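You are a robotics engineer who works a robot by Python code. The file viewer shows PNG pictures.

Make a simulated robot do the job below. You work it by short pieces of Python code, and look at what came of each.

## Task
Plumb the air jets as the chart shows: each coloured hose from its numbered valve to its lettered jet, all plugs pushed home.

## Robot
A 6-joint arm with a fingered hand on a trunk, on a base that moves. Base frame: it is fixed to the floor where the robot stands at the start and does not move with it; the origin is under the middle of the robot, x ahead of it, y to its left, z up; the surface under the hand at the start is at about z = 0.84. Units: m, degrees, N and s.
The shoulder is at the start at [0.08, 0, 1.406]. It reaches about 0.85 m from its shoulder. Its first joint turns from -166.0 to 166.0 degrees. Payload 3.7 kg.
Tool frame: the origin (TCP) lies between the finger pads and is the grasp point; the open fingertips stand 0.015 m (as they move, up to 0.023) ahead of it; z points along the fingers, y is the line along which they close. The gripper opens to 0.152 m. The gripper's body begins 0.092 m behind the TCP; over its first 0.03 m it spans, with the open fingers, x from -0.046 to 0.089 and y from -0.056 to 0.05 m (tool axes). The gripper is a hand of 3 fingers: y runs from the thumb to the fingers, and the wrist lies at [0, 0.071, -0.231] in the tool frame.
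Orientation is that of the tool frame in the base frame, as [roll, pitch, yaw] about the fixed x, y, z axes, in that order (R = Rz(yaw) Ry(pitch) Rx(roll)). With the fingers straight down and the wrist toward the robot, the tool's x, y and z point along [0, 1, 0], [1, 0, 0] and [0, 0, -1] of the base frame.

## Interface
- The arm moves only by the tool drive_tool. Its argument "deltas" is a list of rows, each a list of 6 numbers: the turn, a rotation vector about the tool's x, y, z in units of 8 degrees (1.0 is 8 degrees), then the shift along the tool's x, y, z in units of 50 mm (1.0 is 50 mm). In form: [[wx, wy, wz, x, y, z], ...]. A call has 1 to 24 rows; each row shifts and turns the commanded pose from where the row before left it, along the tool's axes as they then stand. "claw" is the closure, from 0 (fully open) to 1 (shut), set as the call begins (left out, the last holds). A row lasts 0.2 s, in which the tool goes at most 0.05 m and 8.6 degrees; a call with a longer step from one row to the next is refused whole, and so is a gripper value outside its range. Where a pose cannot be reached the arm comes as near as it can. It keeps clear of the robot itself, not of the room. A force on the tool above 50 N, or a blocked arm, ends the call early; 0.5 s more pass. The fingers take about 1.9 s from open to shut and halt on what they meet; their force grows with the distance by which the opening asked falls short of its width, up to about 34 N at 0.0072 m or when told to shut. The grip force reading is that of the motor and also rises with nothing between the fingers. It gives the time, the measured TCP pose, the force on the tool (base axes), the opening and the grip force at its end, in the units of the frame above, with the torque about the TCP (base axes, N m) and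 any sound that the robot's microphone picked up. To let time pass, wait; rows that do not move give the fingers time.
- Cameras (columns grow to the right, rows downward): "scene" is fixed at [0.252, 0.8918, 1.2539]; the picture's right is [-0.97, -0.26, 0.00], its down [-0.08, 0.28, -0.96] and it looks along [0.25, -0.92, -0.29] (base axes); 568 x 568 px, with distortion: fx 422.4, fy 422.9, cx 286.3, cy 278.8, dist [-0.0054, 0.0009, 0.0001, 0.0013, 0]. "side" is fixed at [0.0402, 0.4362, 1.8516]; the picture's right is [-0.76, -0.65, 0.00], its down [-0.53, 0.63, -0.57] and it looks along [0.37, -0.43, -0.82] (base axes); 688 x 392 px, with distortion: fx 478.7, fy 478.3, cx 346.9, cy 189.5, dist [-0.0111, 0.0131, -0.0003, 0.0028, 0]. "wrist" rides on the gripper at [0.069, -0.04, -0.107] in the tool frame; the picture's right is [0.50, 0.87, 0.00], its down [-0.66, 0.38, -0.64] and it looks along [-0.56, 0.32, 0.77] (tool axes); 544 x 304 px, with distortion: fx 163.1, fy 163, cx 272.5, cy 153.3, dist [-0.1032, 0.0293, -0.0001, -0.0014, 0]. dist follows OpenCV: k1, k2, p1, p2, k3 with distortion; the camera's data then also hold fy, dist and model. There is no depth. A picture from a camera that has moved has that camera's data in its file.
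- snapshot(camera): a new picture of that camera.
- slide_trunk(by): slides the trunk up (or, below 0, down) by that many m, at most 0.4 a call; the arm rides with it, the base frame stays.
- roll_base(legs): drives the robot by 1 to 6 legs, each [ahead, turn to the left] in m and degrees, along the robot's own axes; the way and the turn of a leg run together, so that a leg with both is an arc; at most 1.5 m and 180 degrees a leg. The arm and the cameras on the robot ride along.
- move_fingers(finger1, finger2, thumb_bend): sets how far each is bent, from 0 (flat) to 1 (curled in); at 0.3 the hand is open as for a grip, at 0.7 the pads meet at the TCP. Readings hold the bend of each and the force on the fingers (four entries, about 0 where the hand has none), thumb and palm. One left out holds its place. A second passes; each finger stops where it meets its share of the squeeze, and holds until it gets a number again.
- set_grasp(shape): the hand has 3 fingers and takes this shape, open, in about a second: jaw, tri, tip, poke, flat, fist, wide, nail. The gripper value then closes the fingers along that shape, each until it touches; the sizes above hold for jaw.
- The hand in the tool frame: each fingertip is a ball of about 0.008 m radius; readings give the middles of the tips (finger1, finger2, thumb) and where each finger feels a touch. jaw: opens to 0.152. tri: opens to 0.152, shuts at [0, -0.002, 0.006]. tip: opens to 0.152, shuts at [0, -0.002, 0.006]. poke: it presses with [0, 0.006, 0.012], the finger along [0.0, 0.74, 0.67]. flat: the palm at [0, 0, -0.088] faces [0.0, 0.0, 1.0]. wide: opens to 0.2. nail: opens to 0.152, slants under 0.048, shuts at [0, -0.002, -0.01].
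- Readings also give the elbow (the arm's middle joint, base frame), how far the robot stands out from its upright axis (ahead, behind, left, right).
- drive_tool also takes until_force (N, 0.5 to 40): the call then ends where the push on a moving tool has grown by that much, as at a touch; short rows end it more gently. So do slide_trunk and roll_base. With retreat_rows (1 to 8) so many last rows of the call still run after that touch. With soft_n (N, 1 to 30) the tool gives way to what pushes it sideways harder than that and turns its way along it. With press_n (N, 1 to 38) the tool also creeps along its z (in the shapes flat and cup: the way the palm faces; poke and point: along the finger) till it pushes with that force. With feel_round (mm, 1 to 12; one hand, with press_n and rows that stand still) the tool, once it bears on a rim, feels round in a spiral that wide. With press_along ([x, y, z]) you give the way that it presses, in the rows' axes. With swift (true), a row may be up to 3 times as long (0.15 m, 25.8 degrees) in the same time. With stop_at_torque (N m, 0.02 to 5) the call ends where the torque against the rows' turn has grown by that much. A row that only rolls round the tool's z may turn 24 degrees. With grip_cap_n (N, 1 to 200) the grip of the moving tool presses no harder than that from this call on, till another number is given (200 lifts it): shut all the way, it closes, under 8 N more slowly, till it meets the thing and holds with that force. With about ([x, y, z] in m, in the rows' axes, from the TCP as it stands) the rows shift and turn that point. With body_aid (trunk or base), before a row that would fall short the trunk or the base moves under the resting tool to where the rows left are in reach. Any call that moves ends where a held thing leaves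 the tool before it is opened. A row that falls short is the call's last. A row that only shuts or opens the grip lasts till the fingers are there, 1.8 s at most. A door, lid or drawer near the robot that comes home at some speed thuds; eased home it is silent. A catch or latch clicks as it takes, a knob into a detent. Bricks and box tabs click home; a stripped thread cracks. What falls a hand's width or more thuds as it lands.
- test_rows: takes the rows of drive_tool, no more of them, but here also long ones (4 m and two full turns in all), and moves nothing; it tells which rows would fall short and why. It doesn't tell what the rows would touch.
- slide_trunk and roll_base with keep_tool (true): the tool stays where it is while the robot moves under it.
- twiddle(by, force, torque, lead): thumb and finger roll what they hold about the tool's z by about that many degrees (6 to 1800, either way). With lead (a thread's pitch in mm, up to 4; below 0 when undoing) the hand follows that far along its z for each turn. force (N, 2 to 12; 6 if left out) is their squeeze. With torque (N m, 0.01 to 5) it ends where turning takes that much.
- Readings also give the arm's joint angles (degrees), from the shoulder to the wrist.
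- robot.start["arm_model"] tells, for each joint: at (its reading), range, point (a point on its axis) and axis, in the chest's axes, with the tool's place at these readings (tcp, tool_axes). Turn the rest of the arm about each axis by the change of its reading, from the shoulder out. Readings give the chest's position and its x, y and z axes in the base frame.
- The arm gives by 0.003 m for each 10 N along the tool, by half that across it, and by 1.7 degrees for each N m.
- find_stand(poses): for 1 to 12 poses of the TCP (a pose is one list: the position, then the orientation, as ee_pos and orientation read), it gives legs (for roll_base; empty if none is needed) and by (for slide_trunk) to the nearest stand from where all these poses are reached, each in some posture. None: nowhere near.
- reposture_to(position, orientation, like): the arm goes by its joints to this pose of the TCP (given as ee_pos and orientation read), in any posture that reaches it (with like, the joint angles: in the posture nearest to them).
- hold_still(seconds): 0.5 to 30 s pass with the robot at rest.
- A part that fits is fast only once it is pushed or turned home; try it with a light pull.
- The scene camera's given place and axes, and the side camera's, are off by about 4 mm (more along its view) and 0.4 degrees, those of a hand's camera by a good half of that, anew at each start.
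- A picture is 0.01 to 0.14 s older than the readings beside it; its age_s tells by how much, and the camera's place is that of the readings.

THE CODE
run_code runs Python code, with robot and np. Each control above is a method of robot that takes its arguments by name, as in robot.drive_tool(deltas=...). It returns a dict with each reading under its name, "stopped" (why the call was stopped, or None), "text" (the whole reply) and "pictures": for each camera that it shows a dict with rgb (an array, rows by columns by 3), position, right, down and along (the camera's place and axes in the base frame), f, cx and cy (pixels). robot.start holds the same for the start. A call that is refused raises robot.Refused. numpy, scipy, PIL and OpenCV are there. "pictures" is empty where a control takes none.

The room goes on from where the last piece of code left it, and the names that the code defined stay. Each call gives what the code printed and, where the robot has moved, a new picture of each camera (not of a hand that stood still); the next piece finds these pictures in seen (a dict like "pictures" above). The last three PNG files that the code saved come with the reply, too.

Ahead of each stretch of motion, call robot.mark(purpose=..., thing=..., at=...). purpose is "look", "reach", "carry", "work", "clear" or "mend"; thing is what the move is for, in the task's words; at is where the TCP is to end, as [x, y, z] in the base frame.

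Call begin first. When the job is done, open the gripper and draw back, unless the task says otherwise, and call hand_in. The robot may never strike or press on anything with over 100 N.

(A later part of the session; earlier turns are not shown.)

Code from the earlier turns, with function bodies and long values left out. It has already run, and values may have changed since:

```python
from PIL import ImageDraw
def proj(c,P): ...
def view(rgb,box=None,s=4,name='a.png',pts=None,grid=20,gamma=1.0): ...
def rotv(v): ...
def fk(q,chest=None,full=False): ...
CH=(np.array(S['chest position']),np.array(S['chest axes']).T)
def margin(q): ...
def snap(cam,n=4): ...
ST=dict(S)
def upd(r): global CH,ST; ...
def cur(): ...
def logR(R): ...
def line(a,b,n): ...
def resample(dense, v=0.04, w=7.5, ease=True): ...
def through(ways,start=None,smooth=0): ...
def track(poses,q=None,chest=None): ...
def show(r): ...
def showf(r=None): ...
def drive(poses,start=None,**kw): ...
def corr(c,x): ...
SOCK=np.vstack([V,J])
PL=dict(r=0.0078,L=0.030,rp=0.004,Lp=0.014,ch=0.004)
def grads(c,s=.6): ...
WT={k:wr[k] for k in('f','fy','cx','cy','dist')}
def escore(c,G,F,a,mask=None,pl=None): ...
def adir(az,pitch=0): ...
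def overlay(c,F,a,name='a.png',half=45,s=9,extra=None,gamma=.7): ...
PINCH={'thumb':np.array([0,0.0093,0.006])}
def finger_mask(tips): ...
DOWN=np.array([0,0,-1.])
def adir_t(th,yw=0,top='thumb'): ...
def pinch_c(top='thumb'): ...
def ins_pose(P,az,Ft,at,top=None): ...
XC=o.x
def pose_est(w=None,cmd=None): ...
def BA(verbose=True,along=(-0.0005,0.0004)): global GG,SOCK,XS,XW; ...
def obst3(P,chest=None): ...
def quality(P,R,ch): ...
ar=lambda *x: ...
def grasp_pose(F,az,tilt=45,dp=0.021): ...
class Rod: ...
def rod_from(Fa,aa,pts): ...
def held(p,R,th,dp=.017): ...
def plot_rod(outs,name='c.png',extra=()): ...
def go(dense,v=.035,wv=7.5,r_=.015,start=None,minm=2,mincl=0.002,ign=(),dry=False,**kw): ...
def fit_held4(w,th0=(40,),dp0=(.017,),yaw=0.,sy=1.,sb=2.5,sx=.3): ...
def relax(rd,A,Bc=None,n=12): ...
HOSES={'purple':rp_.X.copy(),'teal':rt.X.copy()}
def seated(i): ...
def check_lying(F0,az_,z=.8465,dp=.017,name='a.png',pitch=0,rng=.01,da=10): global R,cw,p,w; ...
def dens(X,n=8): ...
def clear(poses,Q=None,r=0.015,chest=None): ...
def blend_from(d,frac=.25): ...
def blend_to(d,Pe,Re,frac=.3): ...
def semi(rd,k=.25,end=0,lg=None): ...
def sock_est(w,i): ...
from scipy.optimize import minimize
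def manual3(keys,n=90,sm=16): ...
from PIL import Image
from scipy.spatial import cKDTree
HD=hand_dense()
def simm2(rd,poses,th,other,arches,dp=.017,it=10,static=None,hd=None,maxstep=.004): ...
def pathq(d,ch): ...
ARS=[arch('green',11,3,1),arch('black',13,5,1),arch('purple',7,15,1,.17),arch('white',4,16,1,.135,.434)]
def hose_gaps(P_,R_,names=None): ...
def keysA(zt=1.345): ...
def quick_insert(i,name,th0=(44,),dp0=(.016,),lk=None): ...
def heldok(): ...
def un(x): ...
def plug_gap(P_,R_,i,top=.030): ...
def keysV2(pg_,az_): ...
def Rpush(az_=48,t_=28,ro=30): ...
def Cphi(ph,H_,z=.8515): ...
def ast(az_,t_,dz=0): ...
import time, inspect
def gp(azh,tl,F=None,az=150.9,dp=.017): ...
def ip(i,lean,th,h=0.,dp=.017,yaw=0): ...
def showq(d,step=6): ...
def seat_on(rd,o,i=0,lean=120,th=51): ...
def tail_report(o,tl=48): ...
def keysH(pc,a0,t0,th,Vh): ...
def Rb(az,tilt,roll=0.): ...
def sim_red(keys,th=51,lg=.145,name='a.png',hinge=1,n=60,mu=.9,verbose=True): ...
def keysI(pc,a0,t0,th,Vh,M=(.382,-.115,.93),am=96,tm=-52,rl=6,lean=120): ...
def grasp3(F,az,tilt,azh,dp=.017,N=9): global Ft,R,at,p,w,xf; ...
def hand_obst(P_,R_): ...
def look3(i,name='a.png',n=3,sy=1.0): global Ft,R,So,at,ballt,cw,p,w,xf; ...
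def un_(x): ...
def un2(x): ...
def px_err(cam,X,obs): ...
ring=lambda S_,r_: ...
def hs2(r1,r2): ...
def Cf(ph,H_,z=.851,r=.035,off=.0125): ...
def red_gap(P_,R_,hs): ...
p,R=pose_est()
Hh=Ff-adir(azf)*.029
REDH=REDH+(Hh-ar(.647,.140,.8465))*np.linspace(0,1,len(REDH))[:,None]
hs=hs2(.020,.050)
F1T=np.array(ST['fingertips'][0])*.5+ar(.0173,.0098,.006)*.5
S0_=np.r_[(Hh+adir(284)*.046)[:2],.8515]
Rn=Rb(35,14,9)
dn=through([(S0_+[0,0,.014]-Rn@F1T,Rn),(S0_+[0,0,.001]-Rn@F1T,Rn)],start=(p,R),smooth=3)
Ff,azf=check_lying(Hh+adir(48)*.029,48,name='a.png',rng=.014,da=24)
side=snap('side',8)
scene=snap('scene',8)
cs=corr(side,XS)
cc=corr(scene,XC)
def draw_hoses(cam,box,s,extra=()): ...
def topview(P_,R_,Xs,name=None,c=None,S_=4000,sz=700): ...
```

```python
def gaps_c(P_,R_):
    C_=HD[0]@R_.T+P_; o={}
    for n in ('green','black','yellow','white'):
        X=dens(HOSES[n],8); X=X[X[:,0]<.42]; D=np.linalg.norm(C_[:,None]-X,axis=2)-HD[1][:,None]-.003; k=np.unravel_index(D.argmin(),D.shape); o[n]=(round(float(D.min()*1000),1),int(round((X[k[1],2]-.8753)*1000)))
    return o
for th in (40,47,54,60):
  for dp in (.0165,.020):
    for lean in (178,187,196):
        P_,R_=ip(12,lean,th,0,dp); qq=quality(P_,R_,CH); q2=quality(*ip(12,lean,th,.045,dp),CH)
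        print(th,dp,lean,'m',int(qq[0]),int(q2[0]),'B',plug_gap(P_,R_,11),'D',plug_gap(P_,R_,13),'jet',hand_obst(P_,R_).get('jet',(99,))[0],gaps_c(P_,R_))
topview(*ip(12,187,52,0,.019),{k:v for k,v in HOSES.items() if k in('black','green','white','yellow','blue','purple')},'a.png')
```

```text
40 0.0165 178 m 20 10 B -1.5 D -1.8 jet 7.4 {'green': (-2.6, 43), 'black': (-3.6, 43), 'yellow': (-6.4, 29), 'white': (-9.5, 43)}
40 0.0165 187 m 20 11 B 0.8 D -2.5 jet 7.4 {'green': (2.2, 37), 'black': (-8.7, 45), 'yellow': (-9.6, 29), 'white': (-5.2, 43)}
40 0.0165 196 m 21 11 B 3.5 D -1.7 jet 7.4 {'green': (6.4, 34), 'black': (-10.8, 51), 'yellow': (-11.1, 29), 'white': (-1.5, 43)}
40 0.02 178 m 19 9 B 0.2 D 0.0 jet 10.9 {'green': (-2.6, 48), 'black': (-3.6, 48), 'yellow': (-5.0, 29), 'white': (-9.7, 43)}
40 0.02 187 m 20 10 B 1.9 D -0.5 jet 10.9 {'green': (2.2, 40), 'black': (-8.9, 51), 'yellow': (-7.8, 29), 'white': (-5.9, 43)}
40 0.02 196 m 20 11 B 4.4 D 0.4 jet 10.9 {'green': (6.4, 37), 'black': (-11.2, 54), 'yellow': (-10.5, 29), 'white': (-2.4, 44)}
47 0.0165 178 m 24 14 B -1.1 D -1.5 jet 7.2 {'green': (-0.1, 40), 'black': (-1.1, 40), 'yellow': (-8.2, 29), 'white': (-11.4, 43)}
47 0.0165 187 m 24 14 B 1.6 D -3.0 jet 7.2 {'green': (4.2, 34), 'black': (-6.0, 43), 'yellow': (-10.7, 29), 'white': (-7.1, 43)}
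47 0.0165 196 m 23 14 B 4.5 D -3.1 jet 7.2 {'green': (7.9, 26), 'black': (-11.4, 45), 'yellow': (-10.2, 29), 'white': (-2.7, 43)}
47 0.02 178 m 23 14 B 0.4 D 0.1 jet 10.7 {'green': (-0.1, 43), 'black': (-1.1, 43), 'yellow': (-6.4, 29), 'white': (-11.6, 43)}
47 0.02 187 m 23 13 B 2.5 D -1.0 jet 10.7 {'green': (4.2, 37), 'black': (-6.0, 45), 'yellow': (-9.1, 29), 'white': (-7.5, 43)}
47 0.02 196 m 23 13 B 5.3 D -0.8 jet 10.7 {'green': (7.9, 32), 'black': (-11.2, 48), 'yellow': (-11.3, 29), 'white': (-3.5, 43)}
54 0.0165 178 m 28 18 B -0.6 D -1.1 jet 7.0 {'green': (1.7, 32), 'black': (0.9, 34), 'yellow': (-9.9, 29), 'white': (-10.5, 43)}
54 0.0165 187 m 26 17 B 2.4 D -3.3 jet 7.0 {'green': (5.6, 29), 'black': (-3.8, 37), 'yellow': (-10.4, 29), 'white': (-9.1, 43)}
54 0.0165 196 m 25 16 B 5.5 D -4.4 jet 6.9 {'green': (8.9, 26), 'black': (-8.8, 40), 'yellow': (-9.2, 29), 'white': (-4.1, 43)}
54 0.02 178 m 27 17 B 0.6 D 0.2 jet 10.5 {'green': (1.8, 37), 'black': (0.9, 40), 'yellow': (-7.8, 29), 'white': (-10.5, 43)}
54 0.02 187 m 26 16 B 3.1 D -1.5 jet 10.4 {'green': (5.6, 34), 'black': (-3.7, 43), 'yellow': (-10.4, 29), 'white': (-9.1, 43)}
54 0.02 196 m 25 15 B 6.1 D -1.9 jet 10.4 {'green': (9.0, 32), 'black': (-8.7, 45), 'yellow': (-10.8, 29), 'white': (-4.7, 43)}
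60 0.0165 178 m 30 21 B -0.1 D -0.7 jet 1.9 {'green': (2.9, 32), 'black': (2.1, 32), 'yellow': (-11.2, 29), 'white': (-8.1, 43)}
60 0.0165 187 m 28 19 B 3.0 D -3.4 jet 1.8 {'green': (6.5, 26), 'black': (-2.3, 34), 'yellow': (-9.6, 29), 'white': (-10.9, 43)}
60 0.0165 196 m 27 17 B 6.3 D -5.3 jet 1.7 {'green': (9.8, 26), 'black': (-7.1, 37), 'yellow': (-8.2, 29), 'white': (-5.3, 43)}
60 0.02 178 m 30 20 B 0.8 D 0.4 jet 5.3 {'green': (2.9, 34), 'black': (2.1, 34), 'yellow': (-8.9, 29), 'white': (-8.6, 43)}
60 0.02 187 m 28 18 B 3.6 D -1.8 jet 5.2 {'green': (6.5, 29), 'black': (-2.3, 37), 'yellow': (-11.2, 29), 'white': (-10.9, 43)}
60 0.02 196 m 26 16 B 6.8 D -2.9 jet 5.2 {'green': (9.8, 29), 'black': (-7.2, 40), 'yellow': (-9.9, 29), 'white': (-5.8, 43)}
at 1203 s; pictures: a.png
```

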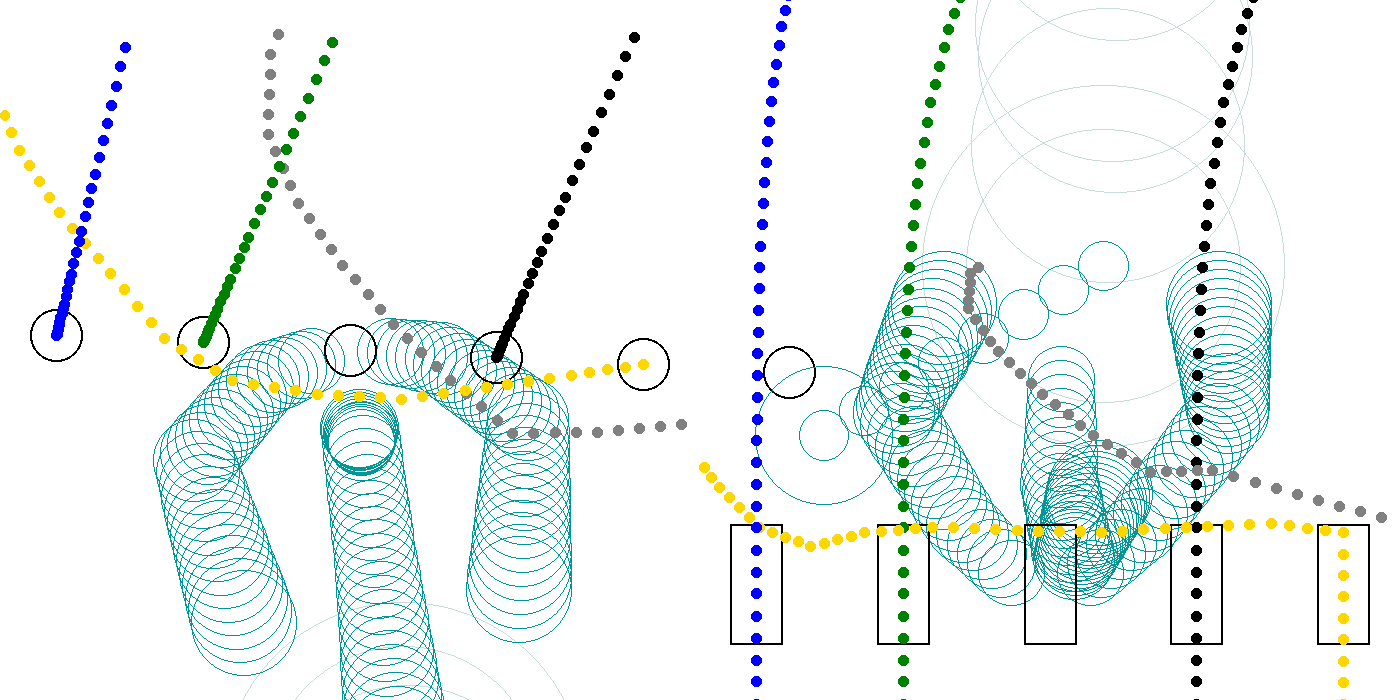

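```python
import copy
Hh=Ff-adir(azf)*.029
def mk_red():
    t=np.linspace(0,1,12)[1:-1]; b0=SOCK[0]+[0,0,.03]; P=Hh+(b0-Hh)*t[:,None]+np.outer(np.sin(np.pi*t**1.6)*.07,[0,0,1])
    rd=Rod(rod_from(Ff,adir(azf),np.vstack([P,b0,SOCK[0]-[0,0,.015]])),.15,.15,.9,.442); semi(rd,.0001,0); relax(rd,(Ff,adir(azf)),seated(0),8); return rd
def mk_arch(name,i0,i1,lg=.15):
    X=HOSES[name].copy()
    if np.linalg.norm(X[0,:2]-SOCK[i0][:2])>.01: X=X[::-1].copy()
    rd=Rod(X,lg,.15,.9,.437); semi(rd,.0001,1); return [rd,seated(i0),seated(i1)]
AR2=[mk_arch('green',11,3,.16),mk_arch('black',13,5,.16),mk_arch('blue',10,1,.16),mk_arch('yellow',2,14,.15),mk_arch('white',4,16,.135),mk_arch('purple',7,15,.17)]
NM=['green','black','blue','yellow','white','purple']
def plugs_static(idx):
    out=[]
    for i in idx:
        for z in np.arange(.003,.028,.004):
            out+=[SOCK[i]+adir(a)*.0025+[0,0,z] for a in range(0,360,60)]
    return np.array(out)
STAT=plugs_static([10,11,13,14,15])
def keysC(pc,az_,tl,th,dp,lean=178):
    Cc=SOCK[12]+[0,0,dp]
    return [(pc,az_,tl,0),(pc+[-.004,-.008,.035],az_+8,tl-10,0),(ar(.56,.12,.93),80,5,0),(ar(.42,.03,.965),118,-25,0),(ar(.345,-.09,.975),150,-th+6,0),(ar(.322,-.20,.97),172,-th,0),(Cc+[-.036,.006,.068],lean,-th,0),(Cc+[-.004,0,.060],lean,-th,0),(Cc+[.001,0,.045],lean,-th,0)]
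dp_=.021; th_=45; pc1=Ff-adir(azf)*dp_+[0,0,.001]
dC=manual3(keysC(pc1,azf,44,th_,dp_),90,5); showq(dC,9); print(clear(dC,None,.016),pathq(dC,CH)[0])
print([ (k,{a:b[0] for a,b in hose_gaps(*x).items()}) for k,x in enumerate(dC) if hose_gaps(*x)])
```

```text
[[15, 13, 44, 113, -49, 51], [16, 10, 76, 64, -63, 98], [11, 9, 92, 45, -87, 108], [8, 4, 106, 35, -105, 103], [3, -6, 120, 23, -116, 92], [3, -19, 132, 12, -117, 70], [26, -34, 139, 2, -109, 27], [80, -33, 137, 1, -103, -43], [102, -18, 126, 5, -107, -77], [103, -4, 113, 5, -108, -84]]
{'table': (-0.0013, 0, 0), 'jet': (0.0576, 89, 0), 'plugs': (0.0291, 89, 0), 'column': (-0.0565, 54, 16)} -28.25
[(87, {'green': 6}), (88, {'black': 3, 'green': 3}), (89, {'black': 0, 'white': 3, 'green': 0})]
at 1203 s; pictures: none, as the robot has not moved
```

```python
HOSES['blue']=HOSES['blue']; OH=np.vstack([dens(HOSES[n],8) for n in HOSES]); OT=cKDTree(OH); hpS,hrS=hs2(.0135,.0135)
Cc=SOCK[12]+[0,0,dp_]
def keys_from(x,pc,az_,tl,th,lean):
    x=x.reshape(-1,6); return [(pc,az_,tl,0),(pc+[-.004,-.008,.03],az_+5,tl-8,0)]+[(k[:3]/100,k[3]*10,k[4]*10,k[5]*10) for k in x]+[(Cc+[-.034,.004,.066],lean,-th,0),(Cc+[-.003,0,.060],lean,-th,0),(Cc+[.0,0,.047],lean,-th,0)]
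def costC(x,verbose=False):
    K=keys_from(x,pc1,azf,44,th_,178); d=manual3(K,40,2); Q=track(d)
    if np.isnan(Q).any(): return 1e4
    m=np.array([margin(q_) for q_ in Q]); col=[];hg=[];ob=[];rel=[]
    for (P_,R_),q_ in zip(d,Q):
        pts=fk(q_,CH,True)[2]; col.append(obst3(pts[2:3])['column'][0]-.06); F_,a_=held(P_,R_,th_,dp_); C_=np.vstack([hpS@R_.T+P_,F_+a_*.011,F_]); rr=np.r_[hrS,.0035,.0065]
        hg.append((OT.query(C_)[0]-rr-.003).min()); o=obst3(C_); ob.append(min((o[k]-rr).min() for k in('jet','valve','chart','plugs')))
        v=SOCK[0]-P_; dist=np.hypot(*v[:2]); e=np.radians(np.interp(dist,[.2,.28,.34,.385],[85,65,42,20])); u=R_.T@np.r_[v[:2]/dist*np.cos(e),np.sin(e)]; rel.append(u)
    col,hg,ob,rel=map(np.array,(col,hg,ob,rel))
    c=(np.maximum(0,8-m)**2).sum()/4+(np.maximum(0,.025-col)**2).sum()/.004**2+(np.maximum(0,.012-hg[:-3])**2).sum()/.003**2+(np.maximum(0,.015-ob)**2).sum()/.003**2
    c+=(np.maximum(0,.55-rel[:,1])**2).sum()/.1**2+(np.maximum(0,np.abs(rel[:,0])-.55)**2).sum()/.1**2
    Pp=np.array([x_[0] for x_ in d]); c+=np.linalg.norm(np.diff(Pp,axis=0),axis=1).sum()*30+(np.diff(Q,2,axis=0)**2).sum()/40+np.abs(np.diff(Q,axis=0)).sum()/60
    if verbose: print('m',m.min().round(1),'col',col.min().round(3),'hg',hg[:-3].min().round(3),'ob',ob.min().round(3),'hose y',rel[:,1].round(1).tolist(),'x',rel[:,0].round(1).tolist())
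    return c
x0=np.array([[56,10,90,7.5,.5,0],[44,-1,91,10.5,-2.5,0],[38.5,-12,92.5,13.5,-2.8,0],[32.5,-19.5,95,17,-3.5,0]],float).ravel()
t0_=time.time(); print(costC(x0,True),time.time()-t0_)
o=minimize(costC,x0,method='Powell',options=dict(maxfev=1200,xtol=.05,ftol=1e-3)); xC=o.x; print(np.round(xC.reshape(-1,6),1),costC(xC,True),time.time()-t0_)
```

```text
m 0.3 col 0.022 hg 0.022 ob 0.027 hose y [0.3, 0.4, 0.5, 0.5, 0.5, 0.5, 0.5, 0.5, 0.6, 0.6, 0.6, 0.6, 0.6, 0.6, 0.6, 0.6, 0.6, 0.6, 0.7, 0.7, 0.6, 0.6, 0.6, 0.6, 0.6, 0.6, 0.6, 0.6, 0.7, 0.7, 0.7, 0.8, 0.8, 0.8, 0.8, 0.9, 0.9, 0.9, 0.8, 0.8] x [0.5, 0.5, 0.4, 0.4, 0.3, 0.3, 0.2, 0.2, 0.2, 0.2, 0.1, 0.1, 0.1, 0.1, 0.1, 0.1, 0.1, 0.1, 0.1, 0.1, 0.1, 0.0, 0.0, 0.0, 0.0, 0.0, 0.0, 0.0, 0.0, 0.0, 0.0, 0.0, 0.0, 0.0, 0.1, 0.1, 0.1, 0.1, 0.1, 0.1]
141.3419323569159 0.059046268463134766
m 7.8 col 0.026 hg 0.012 ob 0.014 hose y [0.3, 0.4, 0.5, 0.5, 0.5, 0.6, 0.6, 0.6, 0.6, 0.6, 0.6, 0.6, 0.5, 0.5, 0.5, 0.6, 0.6, 0.6, 0.6, 0.6, 0.6, 0.6, 0.6, 0.6, 0.6, 0.6, 0.6, 0.6, 0.7, 0.7, 0.7, 0.8, 0.8, 0.8, 0.8, 0.8, 0.9, 0.9, 0.8, 0.8] x [0.5, 0.5, 0.4, 0.4, 0.4, 0.3, 0.3, 0.3, 0.3, 0.3, 0.2, 0.2, 0.2, 0.2, 0.2, 0.2, 0.2, 0.2, 0.1, 0.1, 0.1, 0.1, 0.1, 0.1, 0.1, 0.1, 0.1, 0.1, 0.1, 0.1, 0.1, 0.1, 0.1, 0.1, 0.1, 0.1, 0.1, 0.1, 0.1, 0.1]
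[[ 58.9  10.9  87.1   6.9   0.4  -1. ]
 [ 47.8  -2.5  88.3  11.4  -2.5  -0.9]
 [ 39.1 -11.   88.5  14.1  -2.8  -0.3]
 [ 34.  -19.9  93.5  16.2  -3.7  -0.1]] 41.43797353232042 67.73395895957947
at 1203 s; pictures: none, as the robot has not moved
```

```python
xC=np.array([[58.9,10.9,88.2,7.0,.4,-.8],[47.8,-2.5,89.3,11.3,-2.6,-.8],[39.,-11,89.5,14.,-2.9,-.3],[33.8,-19.9,94,16.2,-3.7,0]]).ravel(); print(costC(xC,True))
dC=manual3(keys_from(xC,pc1,azf,44,th_,178),80,6); showq(dC,8); print(clear(dC,None,.016),pathq(dC,CH)[0],min((held(*x,th_,dp_)[0]+held(*x,th_,dp_)[1]*.0145)[2] for x in dC[14:]),len(resample(dC,.035,7.5)))
ars=copy.deepcopy(AR2); rd=mk_red(); t0_=time.time()
far=(ar(0,0,2),np.eye(3)); _=simm2(None,[far]*5,th_,None,ars,static=STAT)
print({n:round(float(np.abs(a[0].X-b[0].X).max()),3) for n,a,b in zip(NM,ars,AR2)}); ars0=copy.deepcopy(ars)
o1=simm2(rd,dC[::2]+[dC[-1]]*2,th_,seated(0),ars,dp=dp_,static=STAT,maxstep=.006,it=8); print(time.time()-t0_)
plot_rod(o1[::4]+[o1[-1]],'a.png',extra=o1[-1][3])
topview(*o1[-1][:2],dict(list(zip(NM,o1[-1][3]))+[('red',o1[-1][2])]),'b.png')
dn=line(dC[-1],ip(12,178,th_,.0075,dp_),8); rd_h,ars_h=copy.deepcopy((rd,ars)); o2=simm2(rd,dn+[dn[-1]]*2,th_,seated(0),ars,dp=dp_,static=STAT,maxstep=.002,it=8)
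topview(*o2[-1][:2],dict(list(zip(NM,o2[-1][3]))+[('red',o2[-1][2])]),'c.png'); print(time.time()-t0_)
```

```text
m 7.8 col 0.022 hg 0.014 ob 0.018 hose y [0.3, 0.4, 0.5, 0.5, 0.5, 0.6, 0.6, 0.6, 0.6, 0.6, 0.6, 0.6, 0.6, 0.6, 0.6, 0.6, 0.6, 0.6, 0.6, 0.6, 0.6, 0.6, 0.6, 0.6, 0.6, 0.6, 0.6, 0.6, 0.7, 0.7, 0.7, 0.8, 0.8, 0.8, 0.8, 0.8, 0.9, 0.9, 0.8, 0.8] x [0.5, 0.5, 0.4, 0.4, 0.4, 0.3, 0.3, 0.3, 0.3, 0.2, 0.2, 0.2, 0.2, 0.2, 0.1, 0.1, 0.1, 0.1, 0.1, 0.1, 0.1, 0.1, 0.1, 0.1, 0.1, 0.1, 0.1, 0.1, 0.1, 0.1, 0.1, 0.1, 0.1, 0.1, 0.1, 0.1, 0.1, 0.1, 0.1, 0.1]
42.96032557289136
[[15, 13, 44, 113, -49, 51], [15, 9, 74, 64, -56, 96], [10, 7, 87, 39, -71, 104], [12, 2, 95, 31, -87, 93], [14, -6, 105, 21, -96, 77], [23, -15, 113, 15, -101, 52], [41, -21, 117, 7, -106, 18], [65, -22, 122, -1, -107, -21], [88, -17, 122, -2, -106, -57], [101, -4, 112, 4, -107, -80]]
{'table': (-0.0013, 0, 0), 'jet': (0.035, 56, 4), 'plugs': (0.0213, 60, 4), 'column': (0.0214, 47, 16)} 7.761650526405276 0.8583246765834934 24
{'green': 0.001, 'black': 0.0, 'blue': 0.0, 'yellow': 0.063, 'white': 0.011, 'purple': 0.0}
3.9970595836639404
5.025547981262207
at 1203 s; pictures: a.png, b.png, c.png
```

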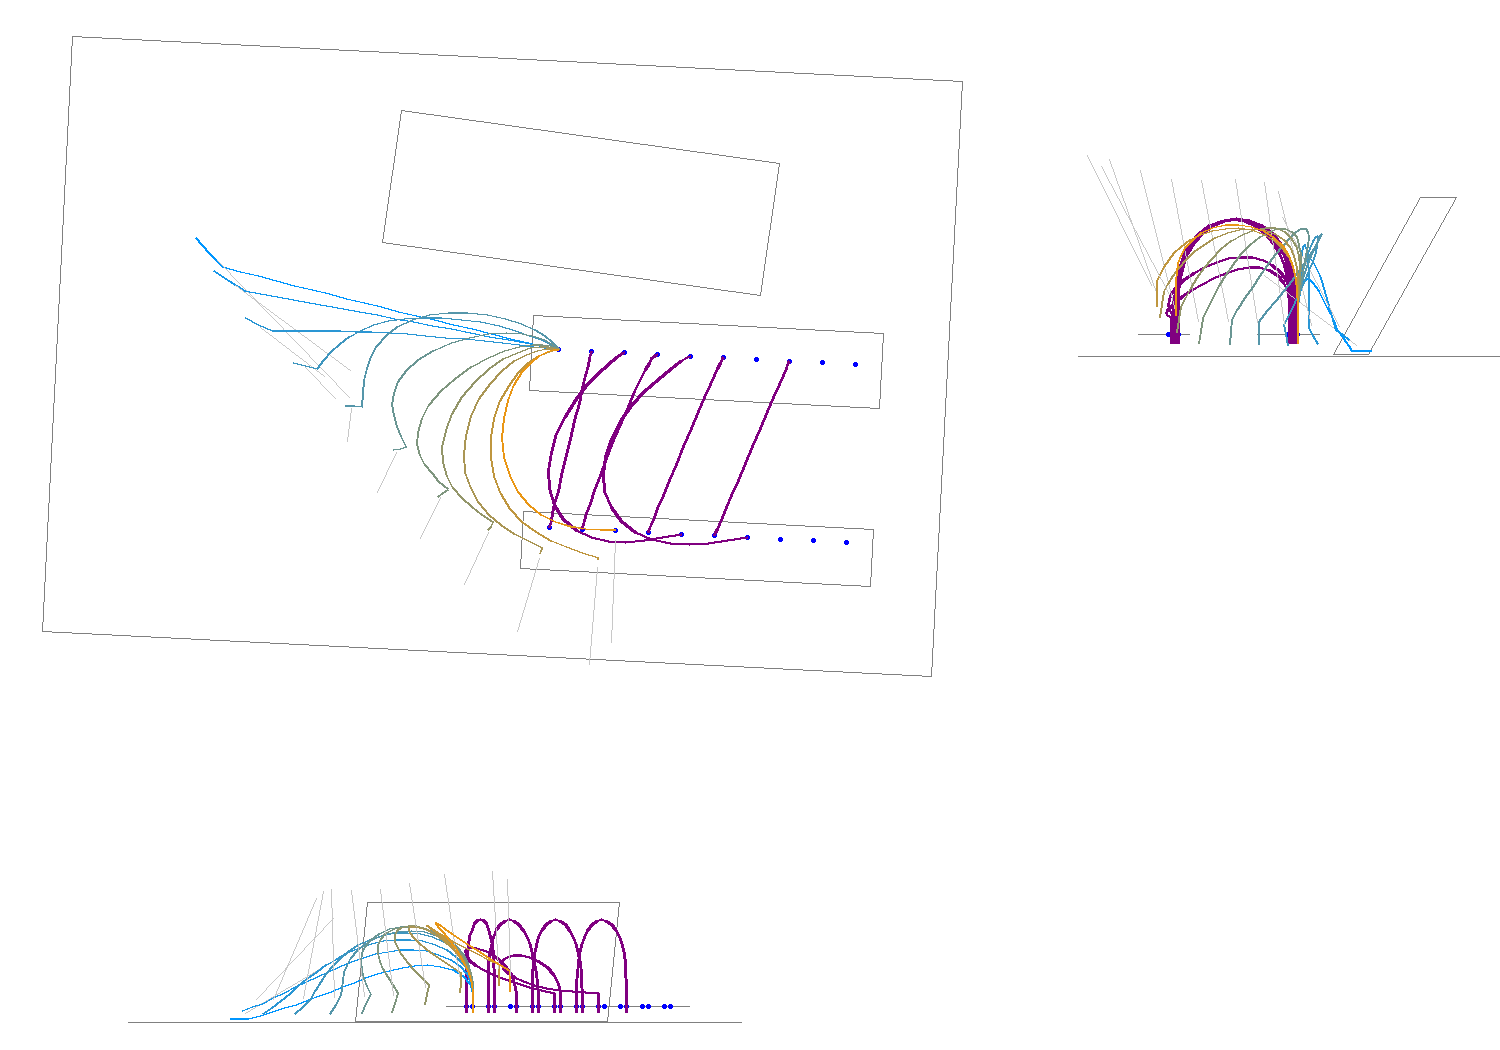

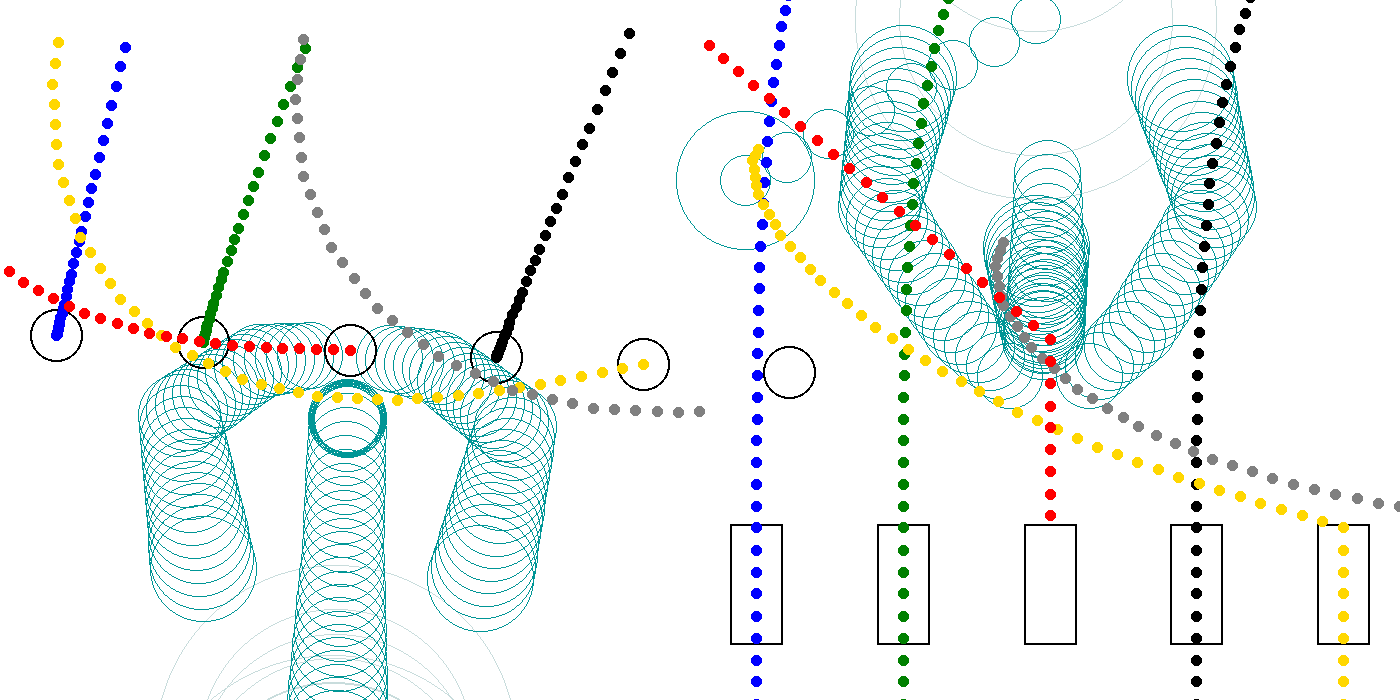

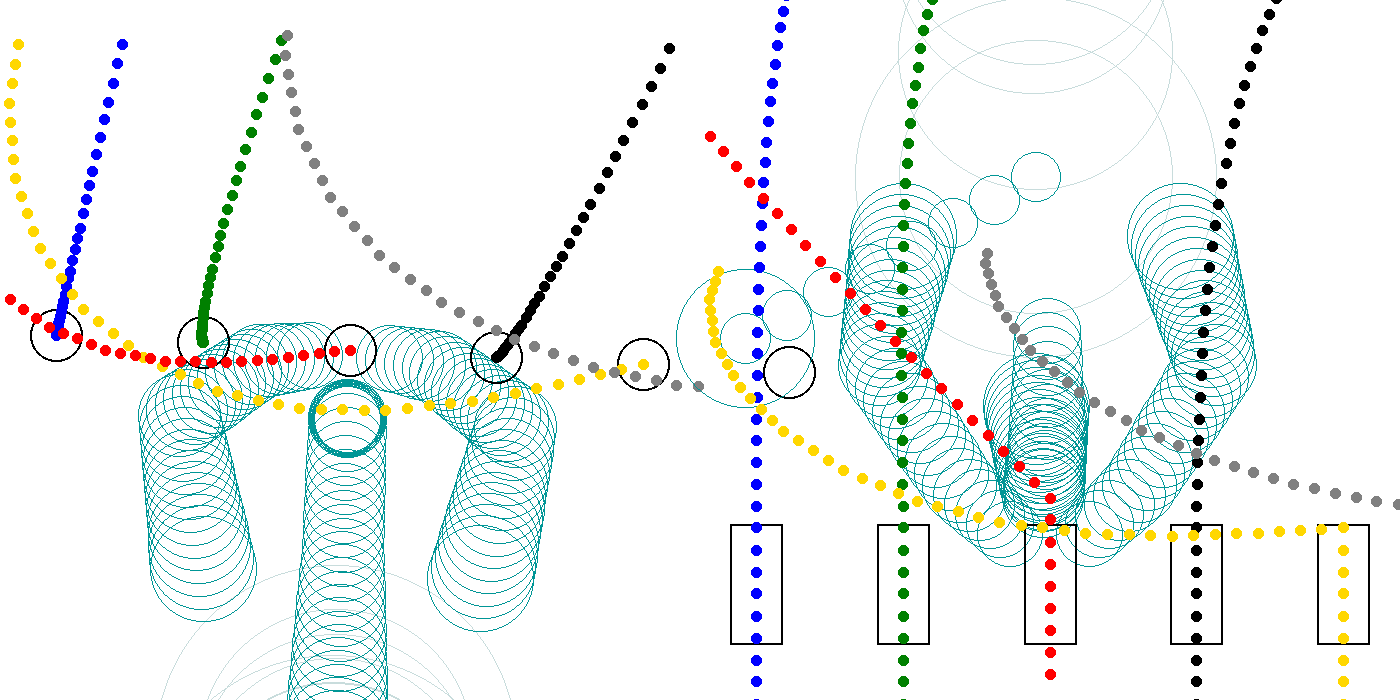

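```python
dpg=.0205; Pg,Rg=grasp_pose(Ff,azf,44,dpg); REDH=dens(mk_red().X[2:-2],8); hs=hs2(.020,.020)
f1w=p+R@F1T; f1g=Pg+Rg@F1T; wv=logR(R.T@Rg); dg=[(p,R)]
for u in np.linspace(0,1,13)[1:]:
    Rk=R@rotv(wv*u); rt=adir(azf-90); e=f1g+[0,0,.009]-f1w; lat=e@rt
    dg.append((f1w+(e-rt*lat)*[u,u,min(1,1.6*u)]+rt*lat*min(1,3.5*u)-Rk@F1T,Rk))
print([float(red_gap(*x,hs)[0]) for x in dg[::2]],red_gap(Pg,Rg,hs),[round(float(((hs[0]@x[1].T+x[0])[:,2]-hs[1]-.84).min()*1e3),1) for x in dg[::2]],quality(Pg,Rg,CH)[0])
robot.mark(purpose='reach',thing='free plug of the red hose',at=[float(v) for v in Pg])
r=upd(robot.move_fingers(finger2=.645)); showf()
r=go(dg,.010,5.5,start=(p,R),ign=('table',),until_force=4); showf()
Ff,azf=check_lying(Ff,azf,name='a.png',rng=.006,da=9)
```

```text
[22.7, 20.7, 17.7, 15.5, 12.6, 9.8, 6.6] (np.float64(0.8), 9) [0.4, 1.6, 2.9, 4.3, 5.2, 5.2, 5.3] 23.379280630385814
bend [0.64, 0.63, 1.0] forces [0.0, 0.1, 0.0, 0.1, 0.1, 0.0] tips [[0.0171, 0.0098, 0.007], [-0.0182, 0.0122, 0.0061], [-0.0004, 0.0288, -0.0398]] {}
rows 6 margin 44.7 step 10.1 q3min 46 {'table': (0.003, 0, 0)} qend [ 15.  12.  49. 111. -48.  55.]
t 1205.5 stop None pos [0.6611, 0.1584, 0.8669] rpy [-136.2, -0.3, -46.0] F [-0.4, 0.6, -0.5] w 0.0383 ff 0.1 q [14.1, 11.5, 0.0, 49.3, 110.4, -47.1, 55.2] chest [0.1178, -0.0071, 1.4703]
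bend [0.64, 0.64, 1.0] forces [0.1, 0.0, 0.1, 0.1, 0.1, 0.1] tips [[0.0171, 0.0098, 0.007], [-0.0174, 0.0098, 0.0062], [0.0001, 0.0298, -0.0405]] {}
plug [0.6741 0.1729 0.8465] az 42.4 score 0.58 | hand az 44.2; tips behind front 21.5, side -0.9, above axis 9.2 mm
at 1205 s; pictures: scene, wrist, side, a.png
```

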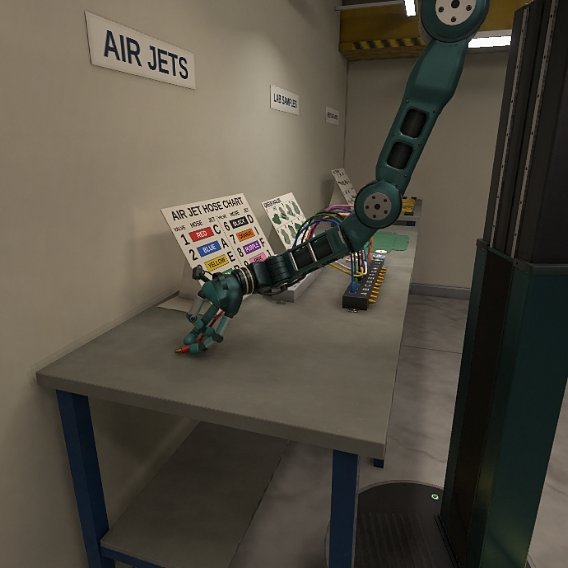

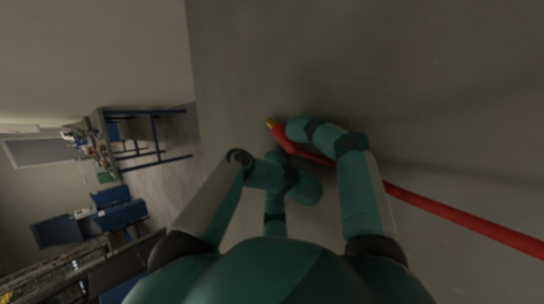

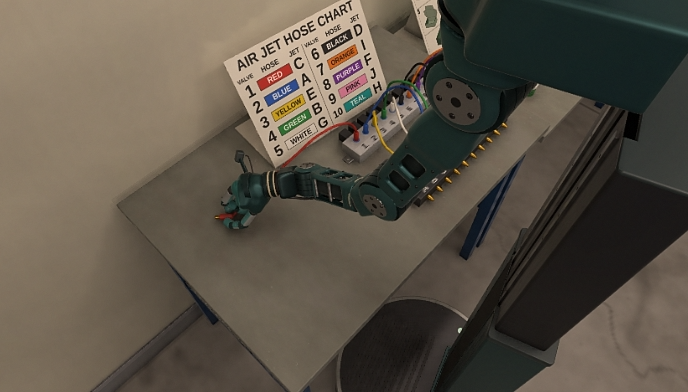

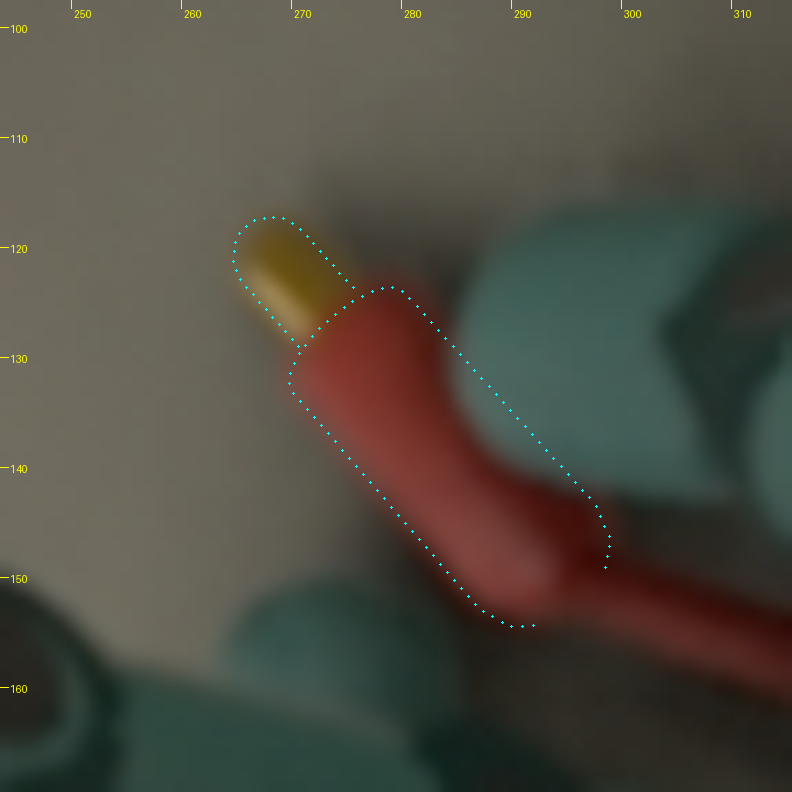

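```python
Pg,Rg=grasp_pose(Ff,43.,44,.0198); print(np.round((p-Pg)*1000,1))
r=drive(line((p,R),(Pg+[0,0,.003],Rg),2),start=(p,R),until_force=4)
r=upd(robot.drive_tool(deltas=[[0]*6]*4,press_n=9,press_along=[float(v) for v in cur()[1].T@DOWN])); show(r); showf()
F2,az2=check_lying(Ff,azf,name='b.png',rng=.002,da=3); pc=p+R@pinch_c(); dq=(F2-pc)@adir(az2); sd_=(pc-F2)@np.cross([0,0,1],adir(az2)); tp=np.array(ST['fingertips'][:2])
if .017<dq<.0228 and abs(sd_)<.0035 and abs(tp[0,2]-tp[1,2])<.002:
    r=upd(robot.move_fingers(finger1=1,finger2=1)); showf(); YAW=0.
    w=snap('wrist',6); Ft,at,xf,s_,c=fit_held4(w,th0=(44,),dp0=(dq-.001,),yaw=YAW); print(np.round(xf,1),round(s_,2)); overlay(c,Ft,at,'a.png',half=36,s=12,gamma=.55); p,R=pose_est(w)
else: print('NOT PINCHED')
```

```text
[ 0.8 -0.2 10. ]
t 1206.5 stop None pos [0.6591, 0.161, 0.8608] rpy [-136.0, 0.3, -47.1] F [-0.3, 0.0, 2.0] w 0.0374 ff 1.0 q [13.8, 12.1, 0.0, 46.1, 113.8, -47.1, 51.8] chest [0.1177, -0.0072, 1.4703]
t 1207.6 stop None pos [0.6603, 0.159, 0.8596] rpy [-135.6, 0.3, -47.0] F [0.7, 0.4, 8.1] w 0.0375 ff 3.9 q [13.8, 12.8, 0.0, 44.6, 114.9, -47.7, 50.5] chest [0.1166, -0.0085, 1.4701]
bend [0.65, 0.64, 1.0] forces [4.1, 4.4, 0.1, 0.1, 0.0, 0.0] tips [[0.0153, 0.0088, 0.0062], [-0.0184, 0.0101, 0.0052], [-0.0005, 0.0286, -0.0401]] {'touch': [[0.0121, 0.0121, 0.0161], [-0.0147, 0.0143, 0.0139], None]}
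plug [0.6739 0.1721 0.8465] az 43.9 score 0.57 | hand az 42.8; tips behind front 21.8, side 1.4, above axis 2.5 mm
bend [0.69, 0.66, 1.0] forces [7.6, 13.8, 0.1, 0.0, 0.0, 0.0] tips [[0.0108, 0.0062, 0.0041], [-0.0137, 0.008, 0.0048], [0.0, 0.03, -0.0415]] {'touch': [[0.0053, 0.0077, 0.0055], [-0.0102, 0.0096, 0.0092], None]}
[43.9 20.9 -0.6 -0.7 -0.1] 0.56
at 1209 s; pictures: scene, wrist, side, b.png, a.png
```

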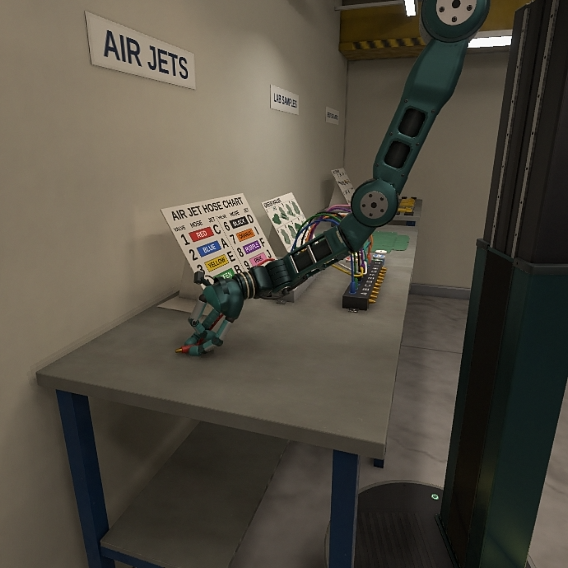

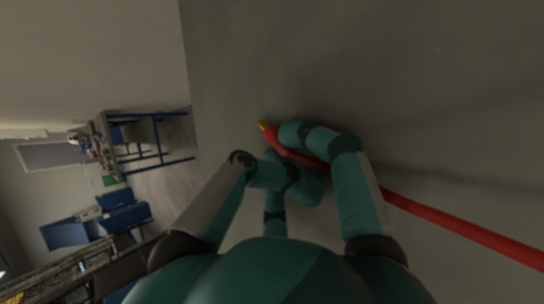

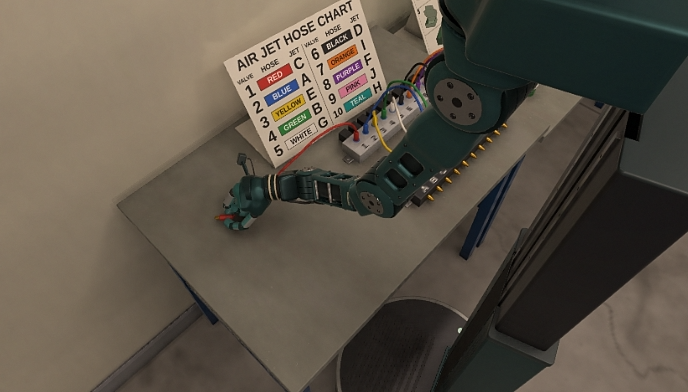

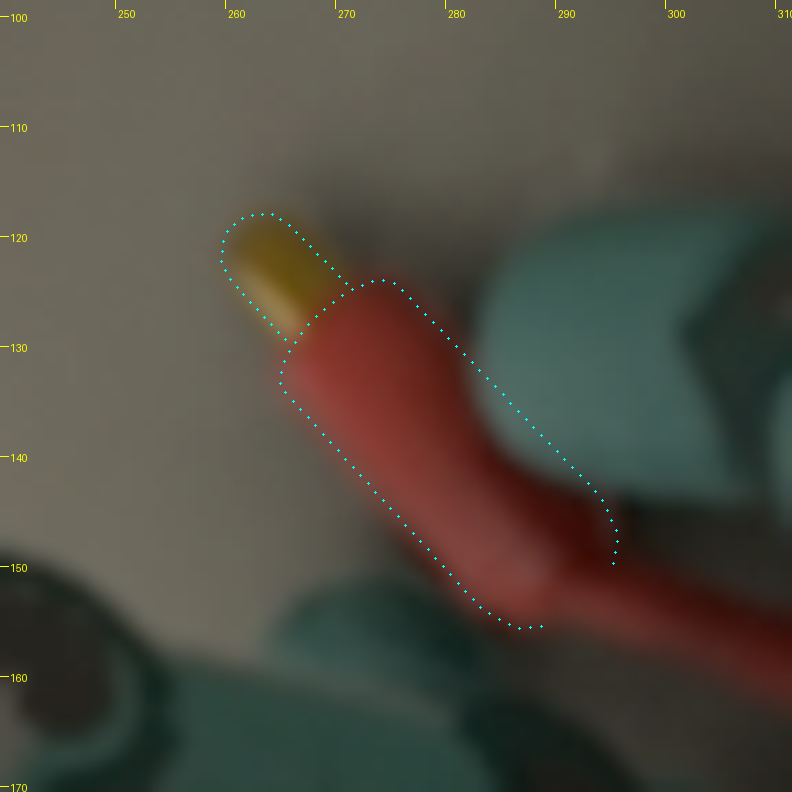

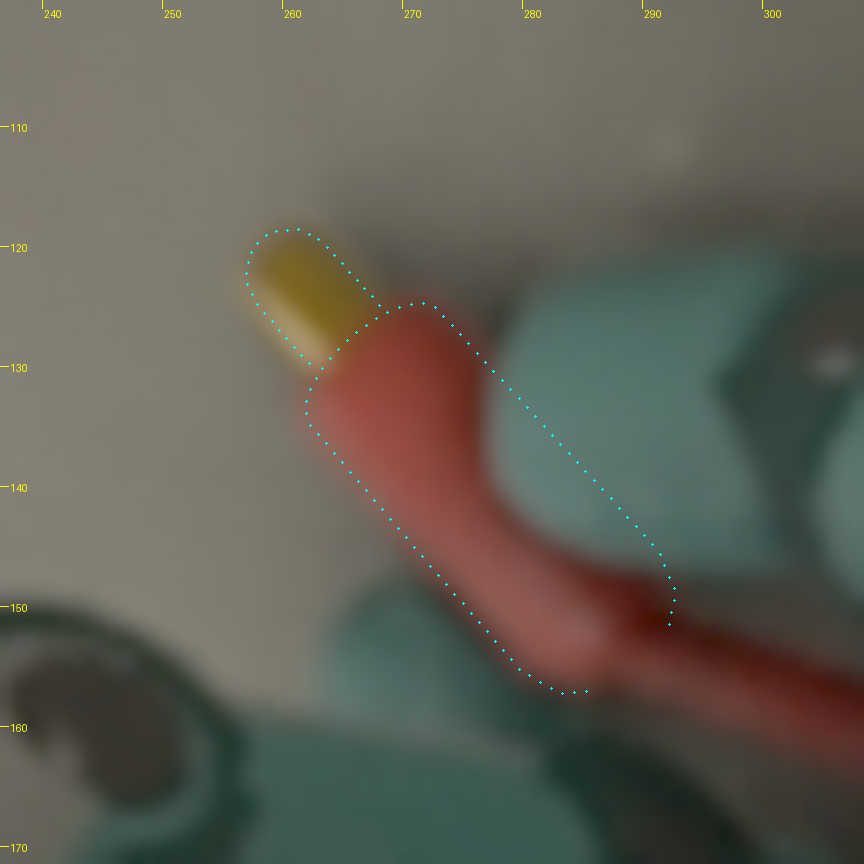

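```python
r=upd(robot.move_fingers(finger1=1,finger2=1)); showf(); print(ST['force'])
w=snap('wrist',6); Ft,at,xf,s_,c=fit_held4(w,th0=(44,),dp0=(.021,),yaw=YAW); print(np.round(xf,1),round(s_,2)); overlay(c,Ft,at,'a.png',half=36,s=12,gamma=.55); p,R=pose_est(w)
```

```text
bend [0.69, 0.67, 1.0] forces [16.1, 19.1, 0.0, 0.0, 0.0, 0.1] tips [[0.0108, 0.0062, 0.0041], [-0.0135, 0.0074, 0.004], [-0.0002, 0.0305, -0.0396]] {'touch': [[0.0054, 0.0069, 0.005], [-0.009, 0.0093, 0.0066], None]}
[0.9, 0.5, 4.8]
[43.4 20.9 -0.9 -0.7 -0.1] 0.56
at 1210 s; pictures: scene, wrist, side, a.png
```

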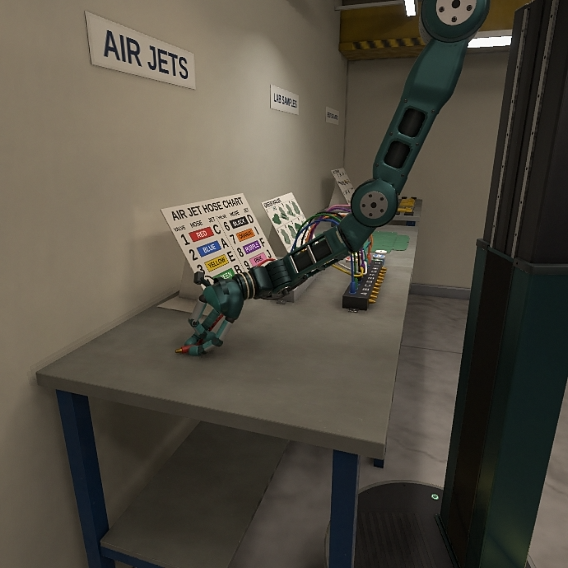

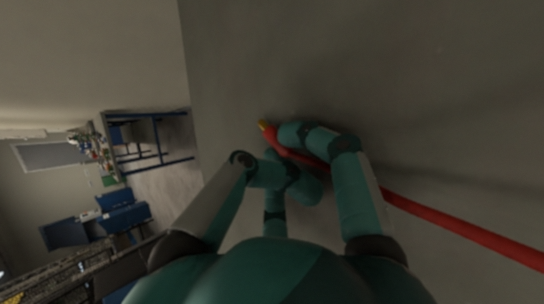

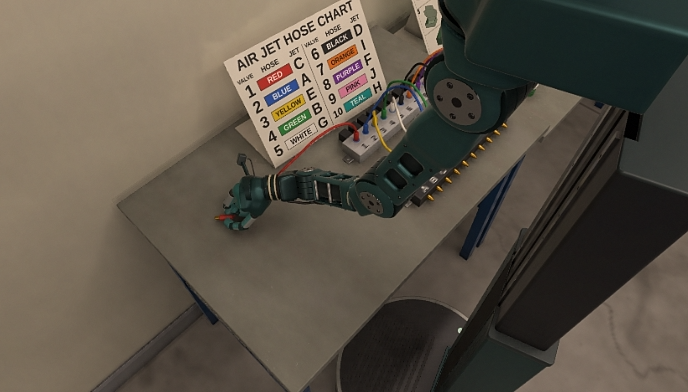

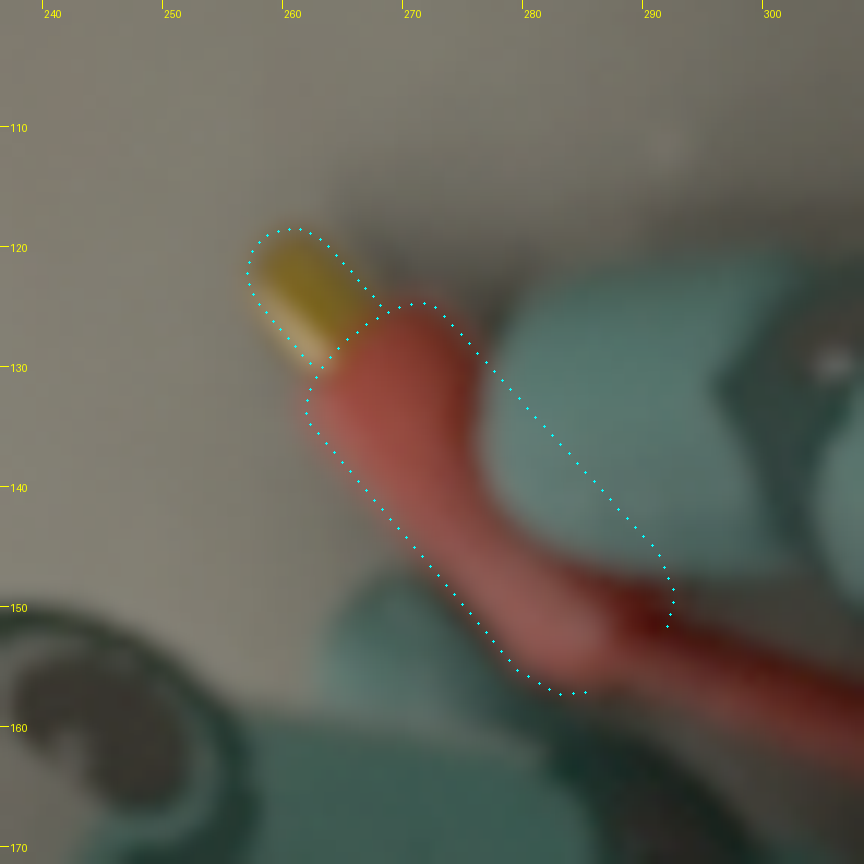

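```python
def fit5(w,th0,dp0,yaw=0.,sy=1.,sb=3.,x0=None,mask=None):
    c=corr(WT,XW); c['rgb']=w['rgb']; mk=finger_mask(ST['fingertips']); C0=pinch_c(); G=grads(c)
    if mask is not None: mk=np.maximum(mk,mask)
    C0[0]=C0[0] if x0 is None else x0
    def un(x):
        a=adir_t(x[0],x[3]); return C0+a*x[1]/1000+adir_t(x[0]+90,0)*x[2]/1000+adir_t(0,90)*x[4]/1000,a
    f=lambda x:-escore(c,G,*un(x),mk)+.004*(((x[2]+1.5)/sb)**2+((x[3]-yaw)/sy)**2+(x[4]/.3)**2)
    o=min([minimize(f,x_,method='Nelder-Mead',options=dict(xatol=.03,fatol=1e-5,initial_simplex=x_+np.vstack([np.zeros(5),np.diag([4,1.5,1,1.,.3])]))) for x_ in [np.array([t,dp0*1000,b0,yaw,0.]) for t in th0 for b0 in (-.5,-2.5)]],key=lambda o:o.fun)
    return (*un(o.x),o.x,-o.fun,c)
Ft,at,xf,s_,c=fit5(w,(44,),.021,0.,x0=-.0013); print(np.round(xf,1),round(s_,2),'plug in world: pitch %.1f az %.1f z %.4f'%(np.degrees(np.arcsin((R@at)[2])),np.degrees(np.arctan2(*(R@at)[1::-1])),(p+R@Ft)[2]))
th_=float(xf[0]); dp_=.021; Cc=SOCK[12]+[0,0,dp_]
K=keys_from(xC,p+R@PINCH['thumb'],43,44,th_,178); K[-1]=(Cc+[0,0,.053],178,-th_,0); K[-2]=(Cc+[-.005,0,.063],178,-th_,0)
Pe,Re=ins_pose(SOCK[12]+[0,0,.053],178,Ft,at)
dC=blend_to(blend_from(manual3(K,90,6),.1),Pe,Re,.2)
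print(np.round([held(*x,th_,dp_)[0]+held(*x,th_,dp_)[1]*.0145 for x in dC[-16::2]],3).tolist(),len(resample(dC,.036,7.6)))
robot.mark(purpose='carry',thing='red hose to jet C',at=[float(v) for v in Pe])
ps=go(dC,.036,7.6,ign=('table',),dry=True)
if ps is not None and len(ps)<=24:
    r=drive(ps); showf(); print(heldok(),ST['wrist_torque'])
    w=snap('wrist',6); Ft,at,xf,s_,c=fit5(w,(th_,th_+8),.021,0.,x0=-.0013); p,R,So,obs,cw=sock_est(w,12); tip=p+R@(Ft+at*PL['Lp'])
    print('fit',np.round(xf,1),round(s_,2),'rings',np.round((So-SOCK[12])*1000,1),obs,'| tip-socket mm',np.round((tip-So)*1000,1),'axis deg',np.round(np.degrees((R@at)[:2]),1))
    overlay(c,Ft,at,'a.png',half=60,s=8,gamma=.55,extra=proj(cw,np.vstack([So,SOCK[11],SOCK[13]])))
```

```text
[42.8 21.4 -1.5 -0.6 -0.1] 0.56 plug in world: pitch -3.2 az 43.6 z 0.8470
[[0.334, -0.211, 0.908], [0.332, -0.225, 0.912], [0.331, -0.239, 0.915], [0.33, -0.253, 0.919], [0.33, -0.266, 0.922], [0.335, -0.276, 0.924], [0.345, -0.28, 0.922], [0.357, -0.282, 0.917]] 24
rows 24 margin 6.6 step 20.1 q3min 53 {'table': (0.0094, 0, 0), 'jet': (0.0377, 17, 4), 'plugs': (0.0245, 18, 4), 'column': (0.0217, 15, 16)} qend [  94.    0.  105.    3. -106.  -78.]
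t 1215.1 stop None pos [0.3512, -0.2813, 0.9471] rpy [136.9, -0.3, 88.5] F [-0.9, -0.1, -0.2] w 0.0366 ff 13.5 q [94.7, 0.1, 0.0, 105.1, 3.1, -105.0, -78.0] chest [0.1183, -0.0075, 1.4713]
bend [0.7, 0.67, 1.0] forces [13.4, 13.8, 0.0, 0.0, 0.0, 0.1] tips [[0.0097, 0.0058, 0.004], [-0.0128, 0.0073, 0.0043], [-0.0005, 0.0298, -0.0407]] {'touch': [[0.0034, 0.007, 0.0047], [-0.0076, 0.0083, 0.0057], None]}
t 1215.1 [13.4, 13.8] [[0.0034, 0.007, 0.0047], [-0.0076, 0.0083, 0.0057], None]
True [0.0, 0.02, 0.02]
fit [47.8 20.8 -4.  -0.5 -0. ] 0.58 rings [ 0.7  2.  -0.3] [('C', 0.95)] | tip-socket mm [-1.7 -2.3 38.7] axis deg [-4.8 -0.1]
at 1216 s; pictures: scene, wrist, side, a.png
```

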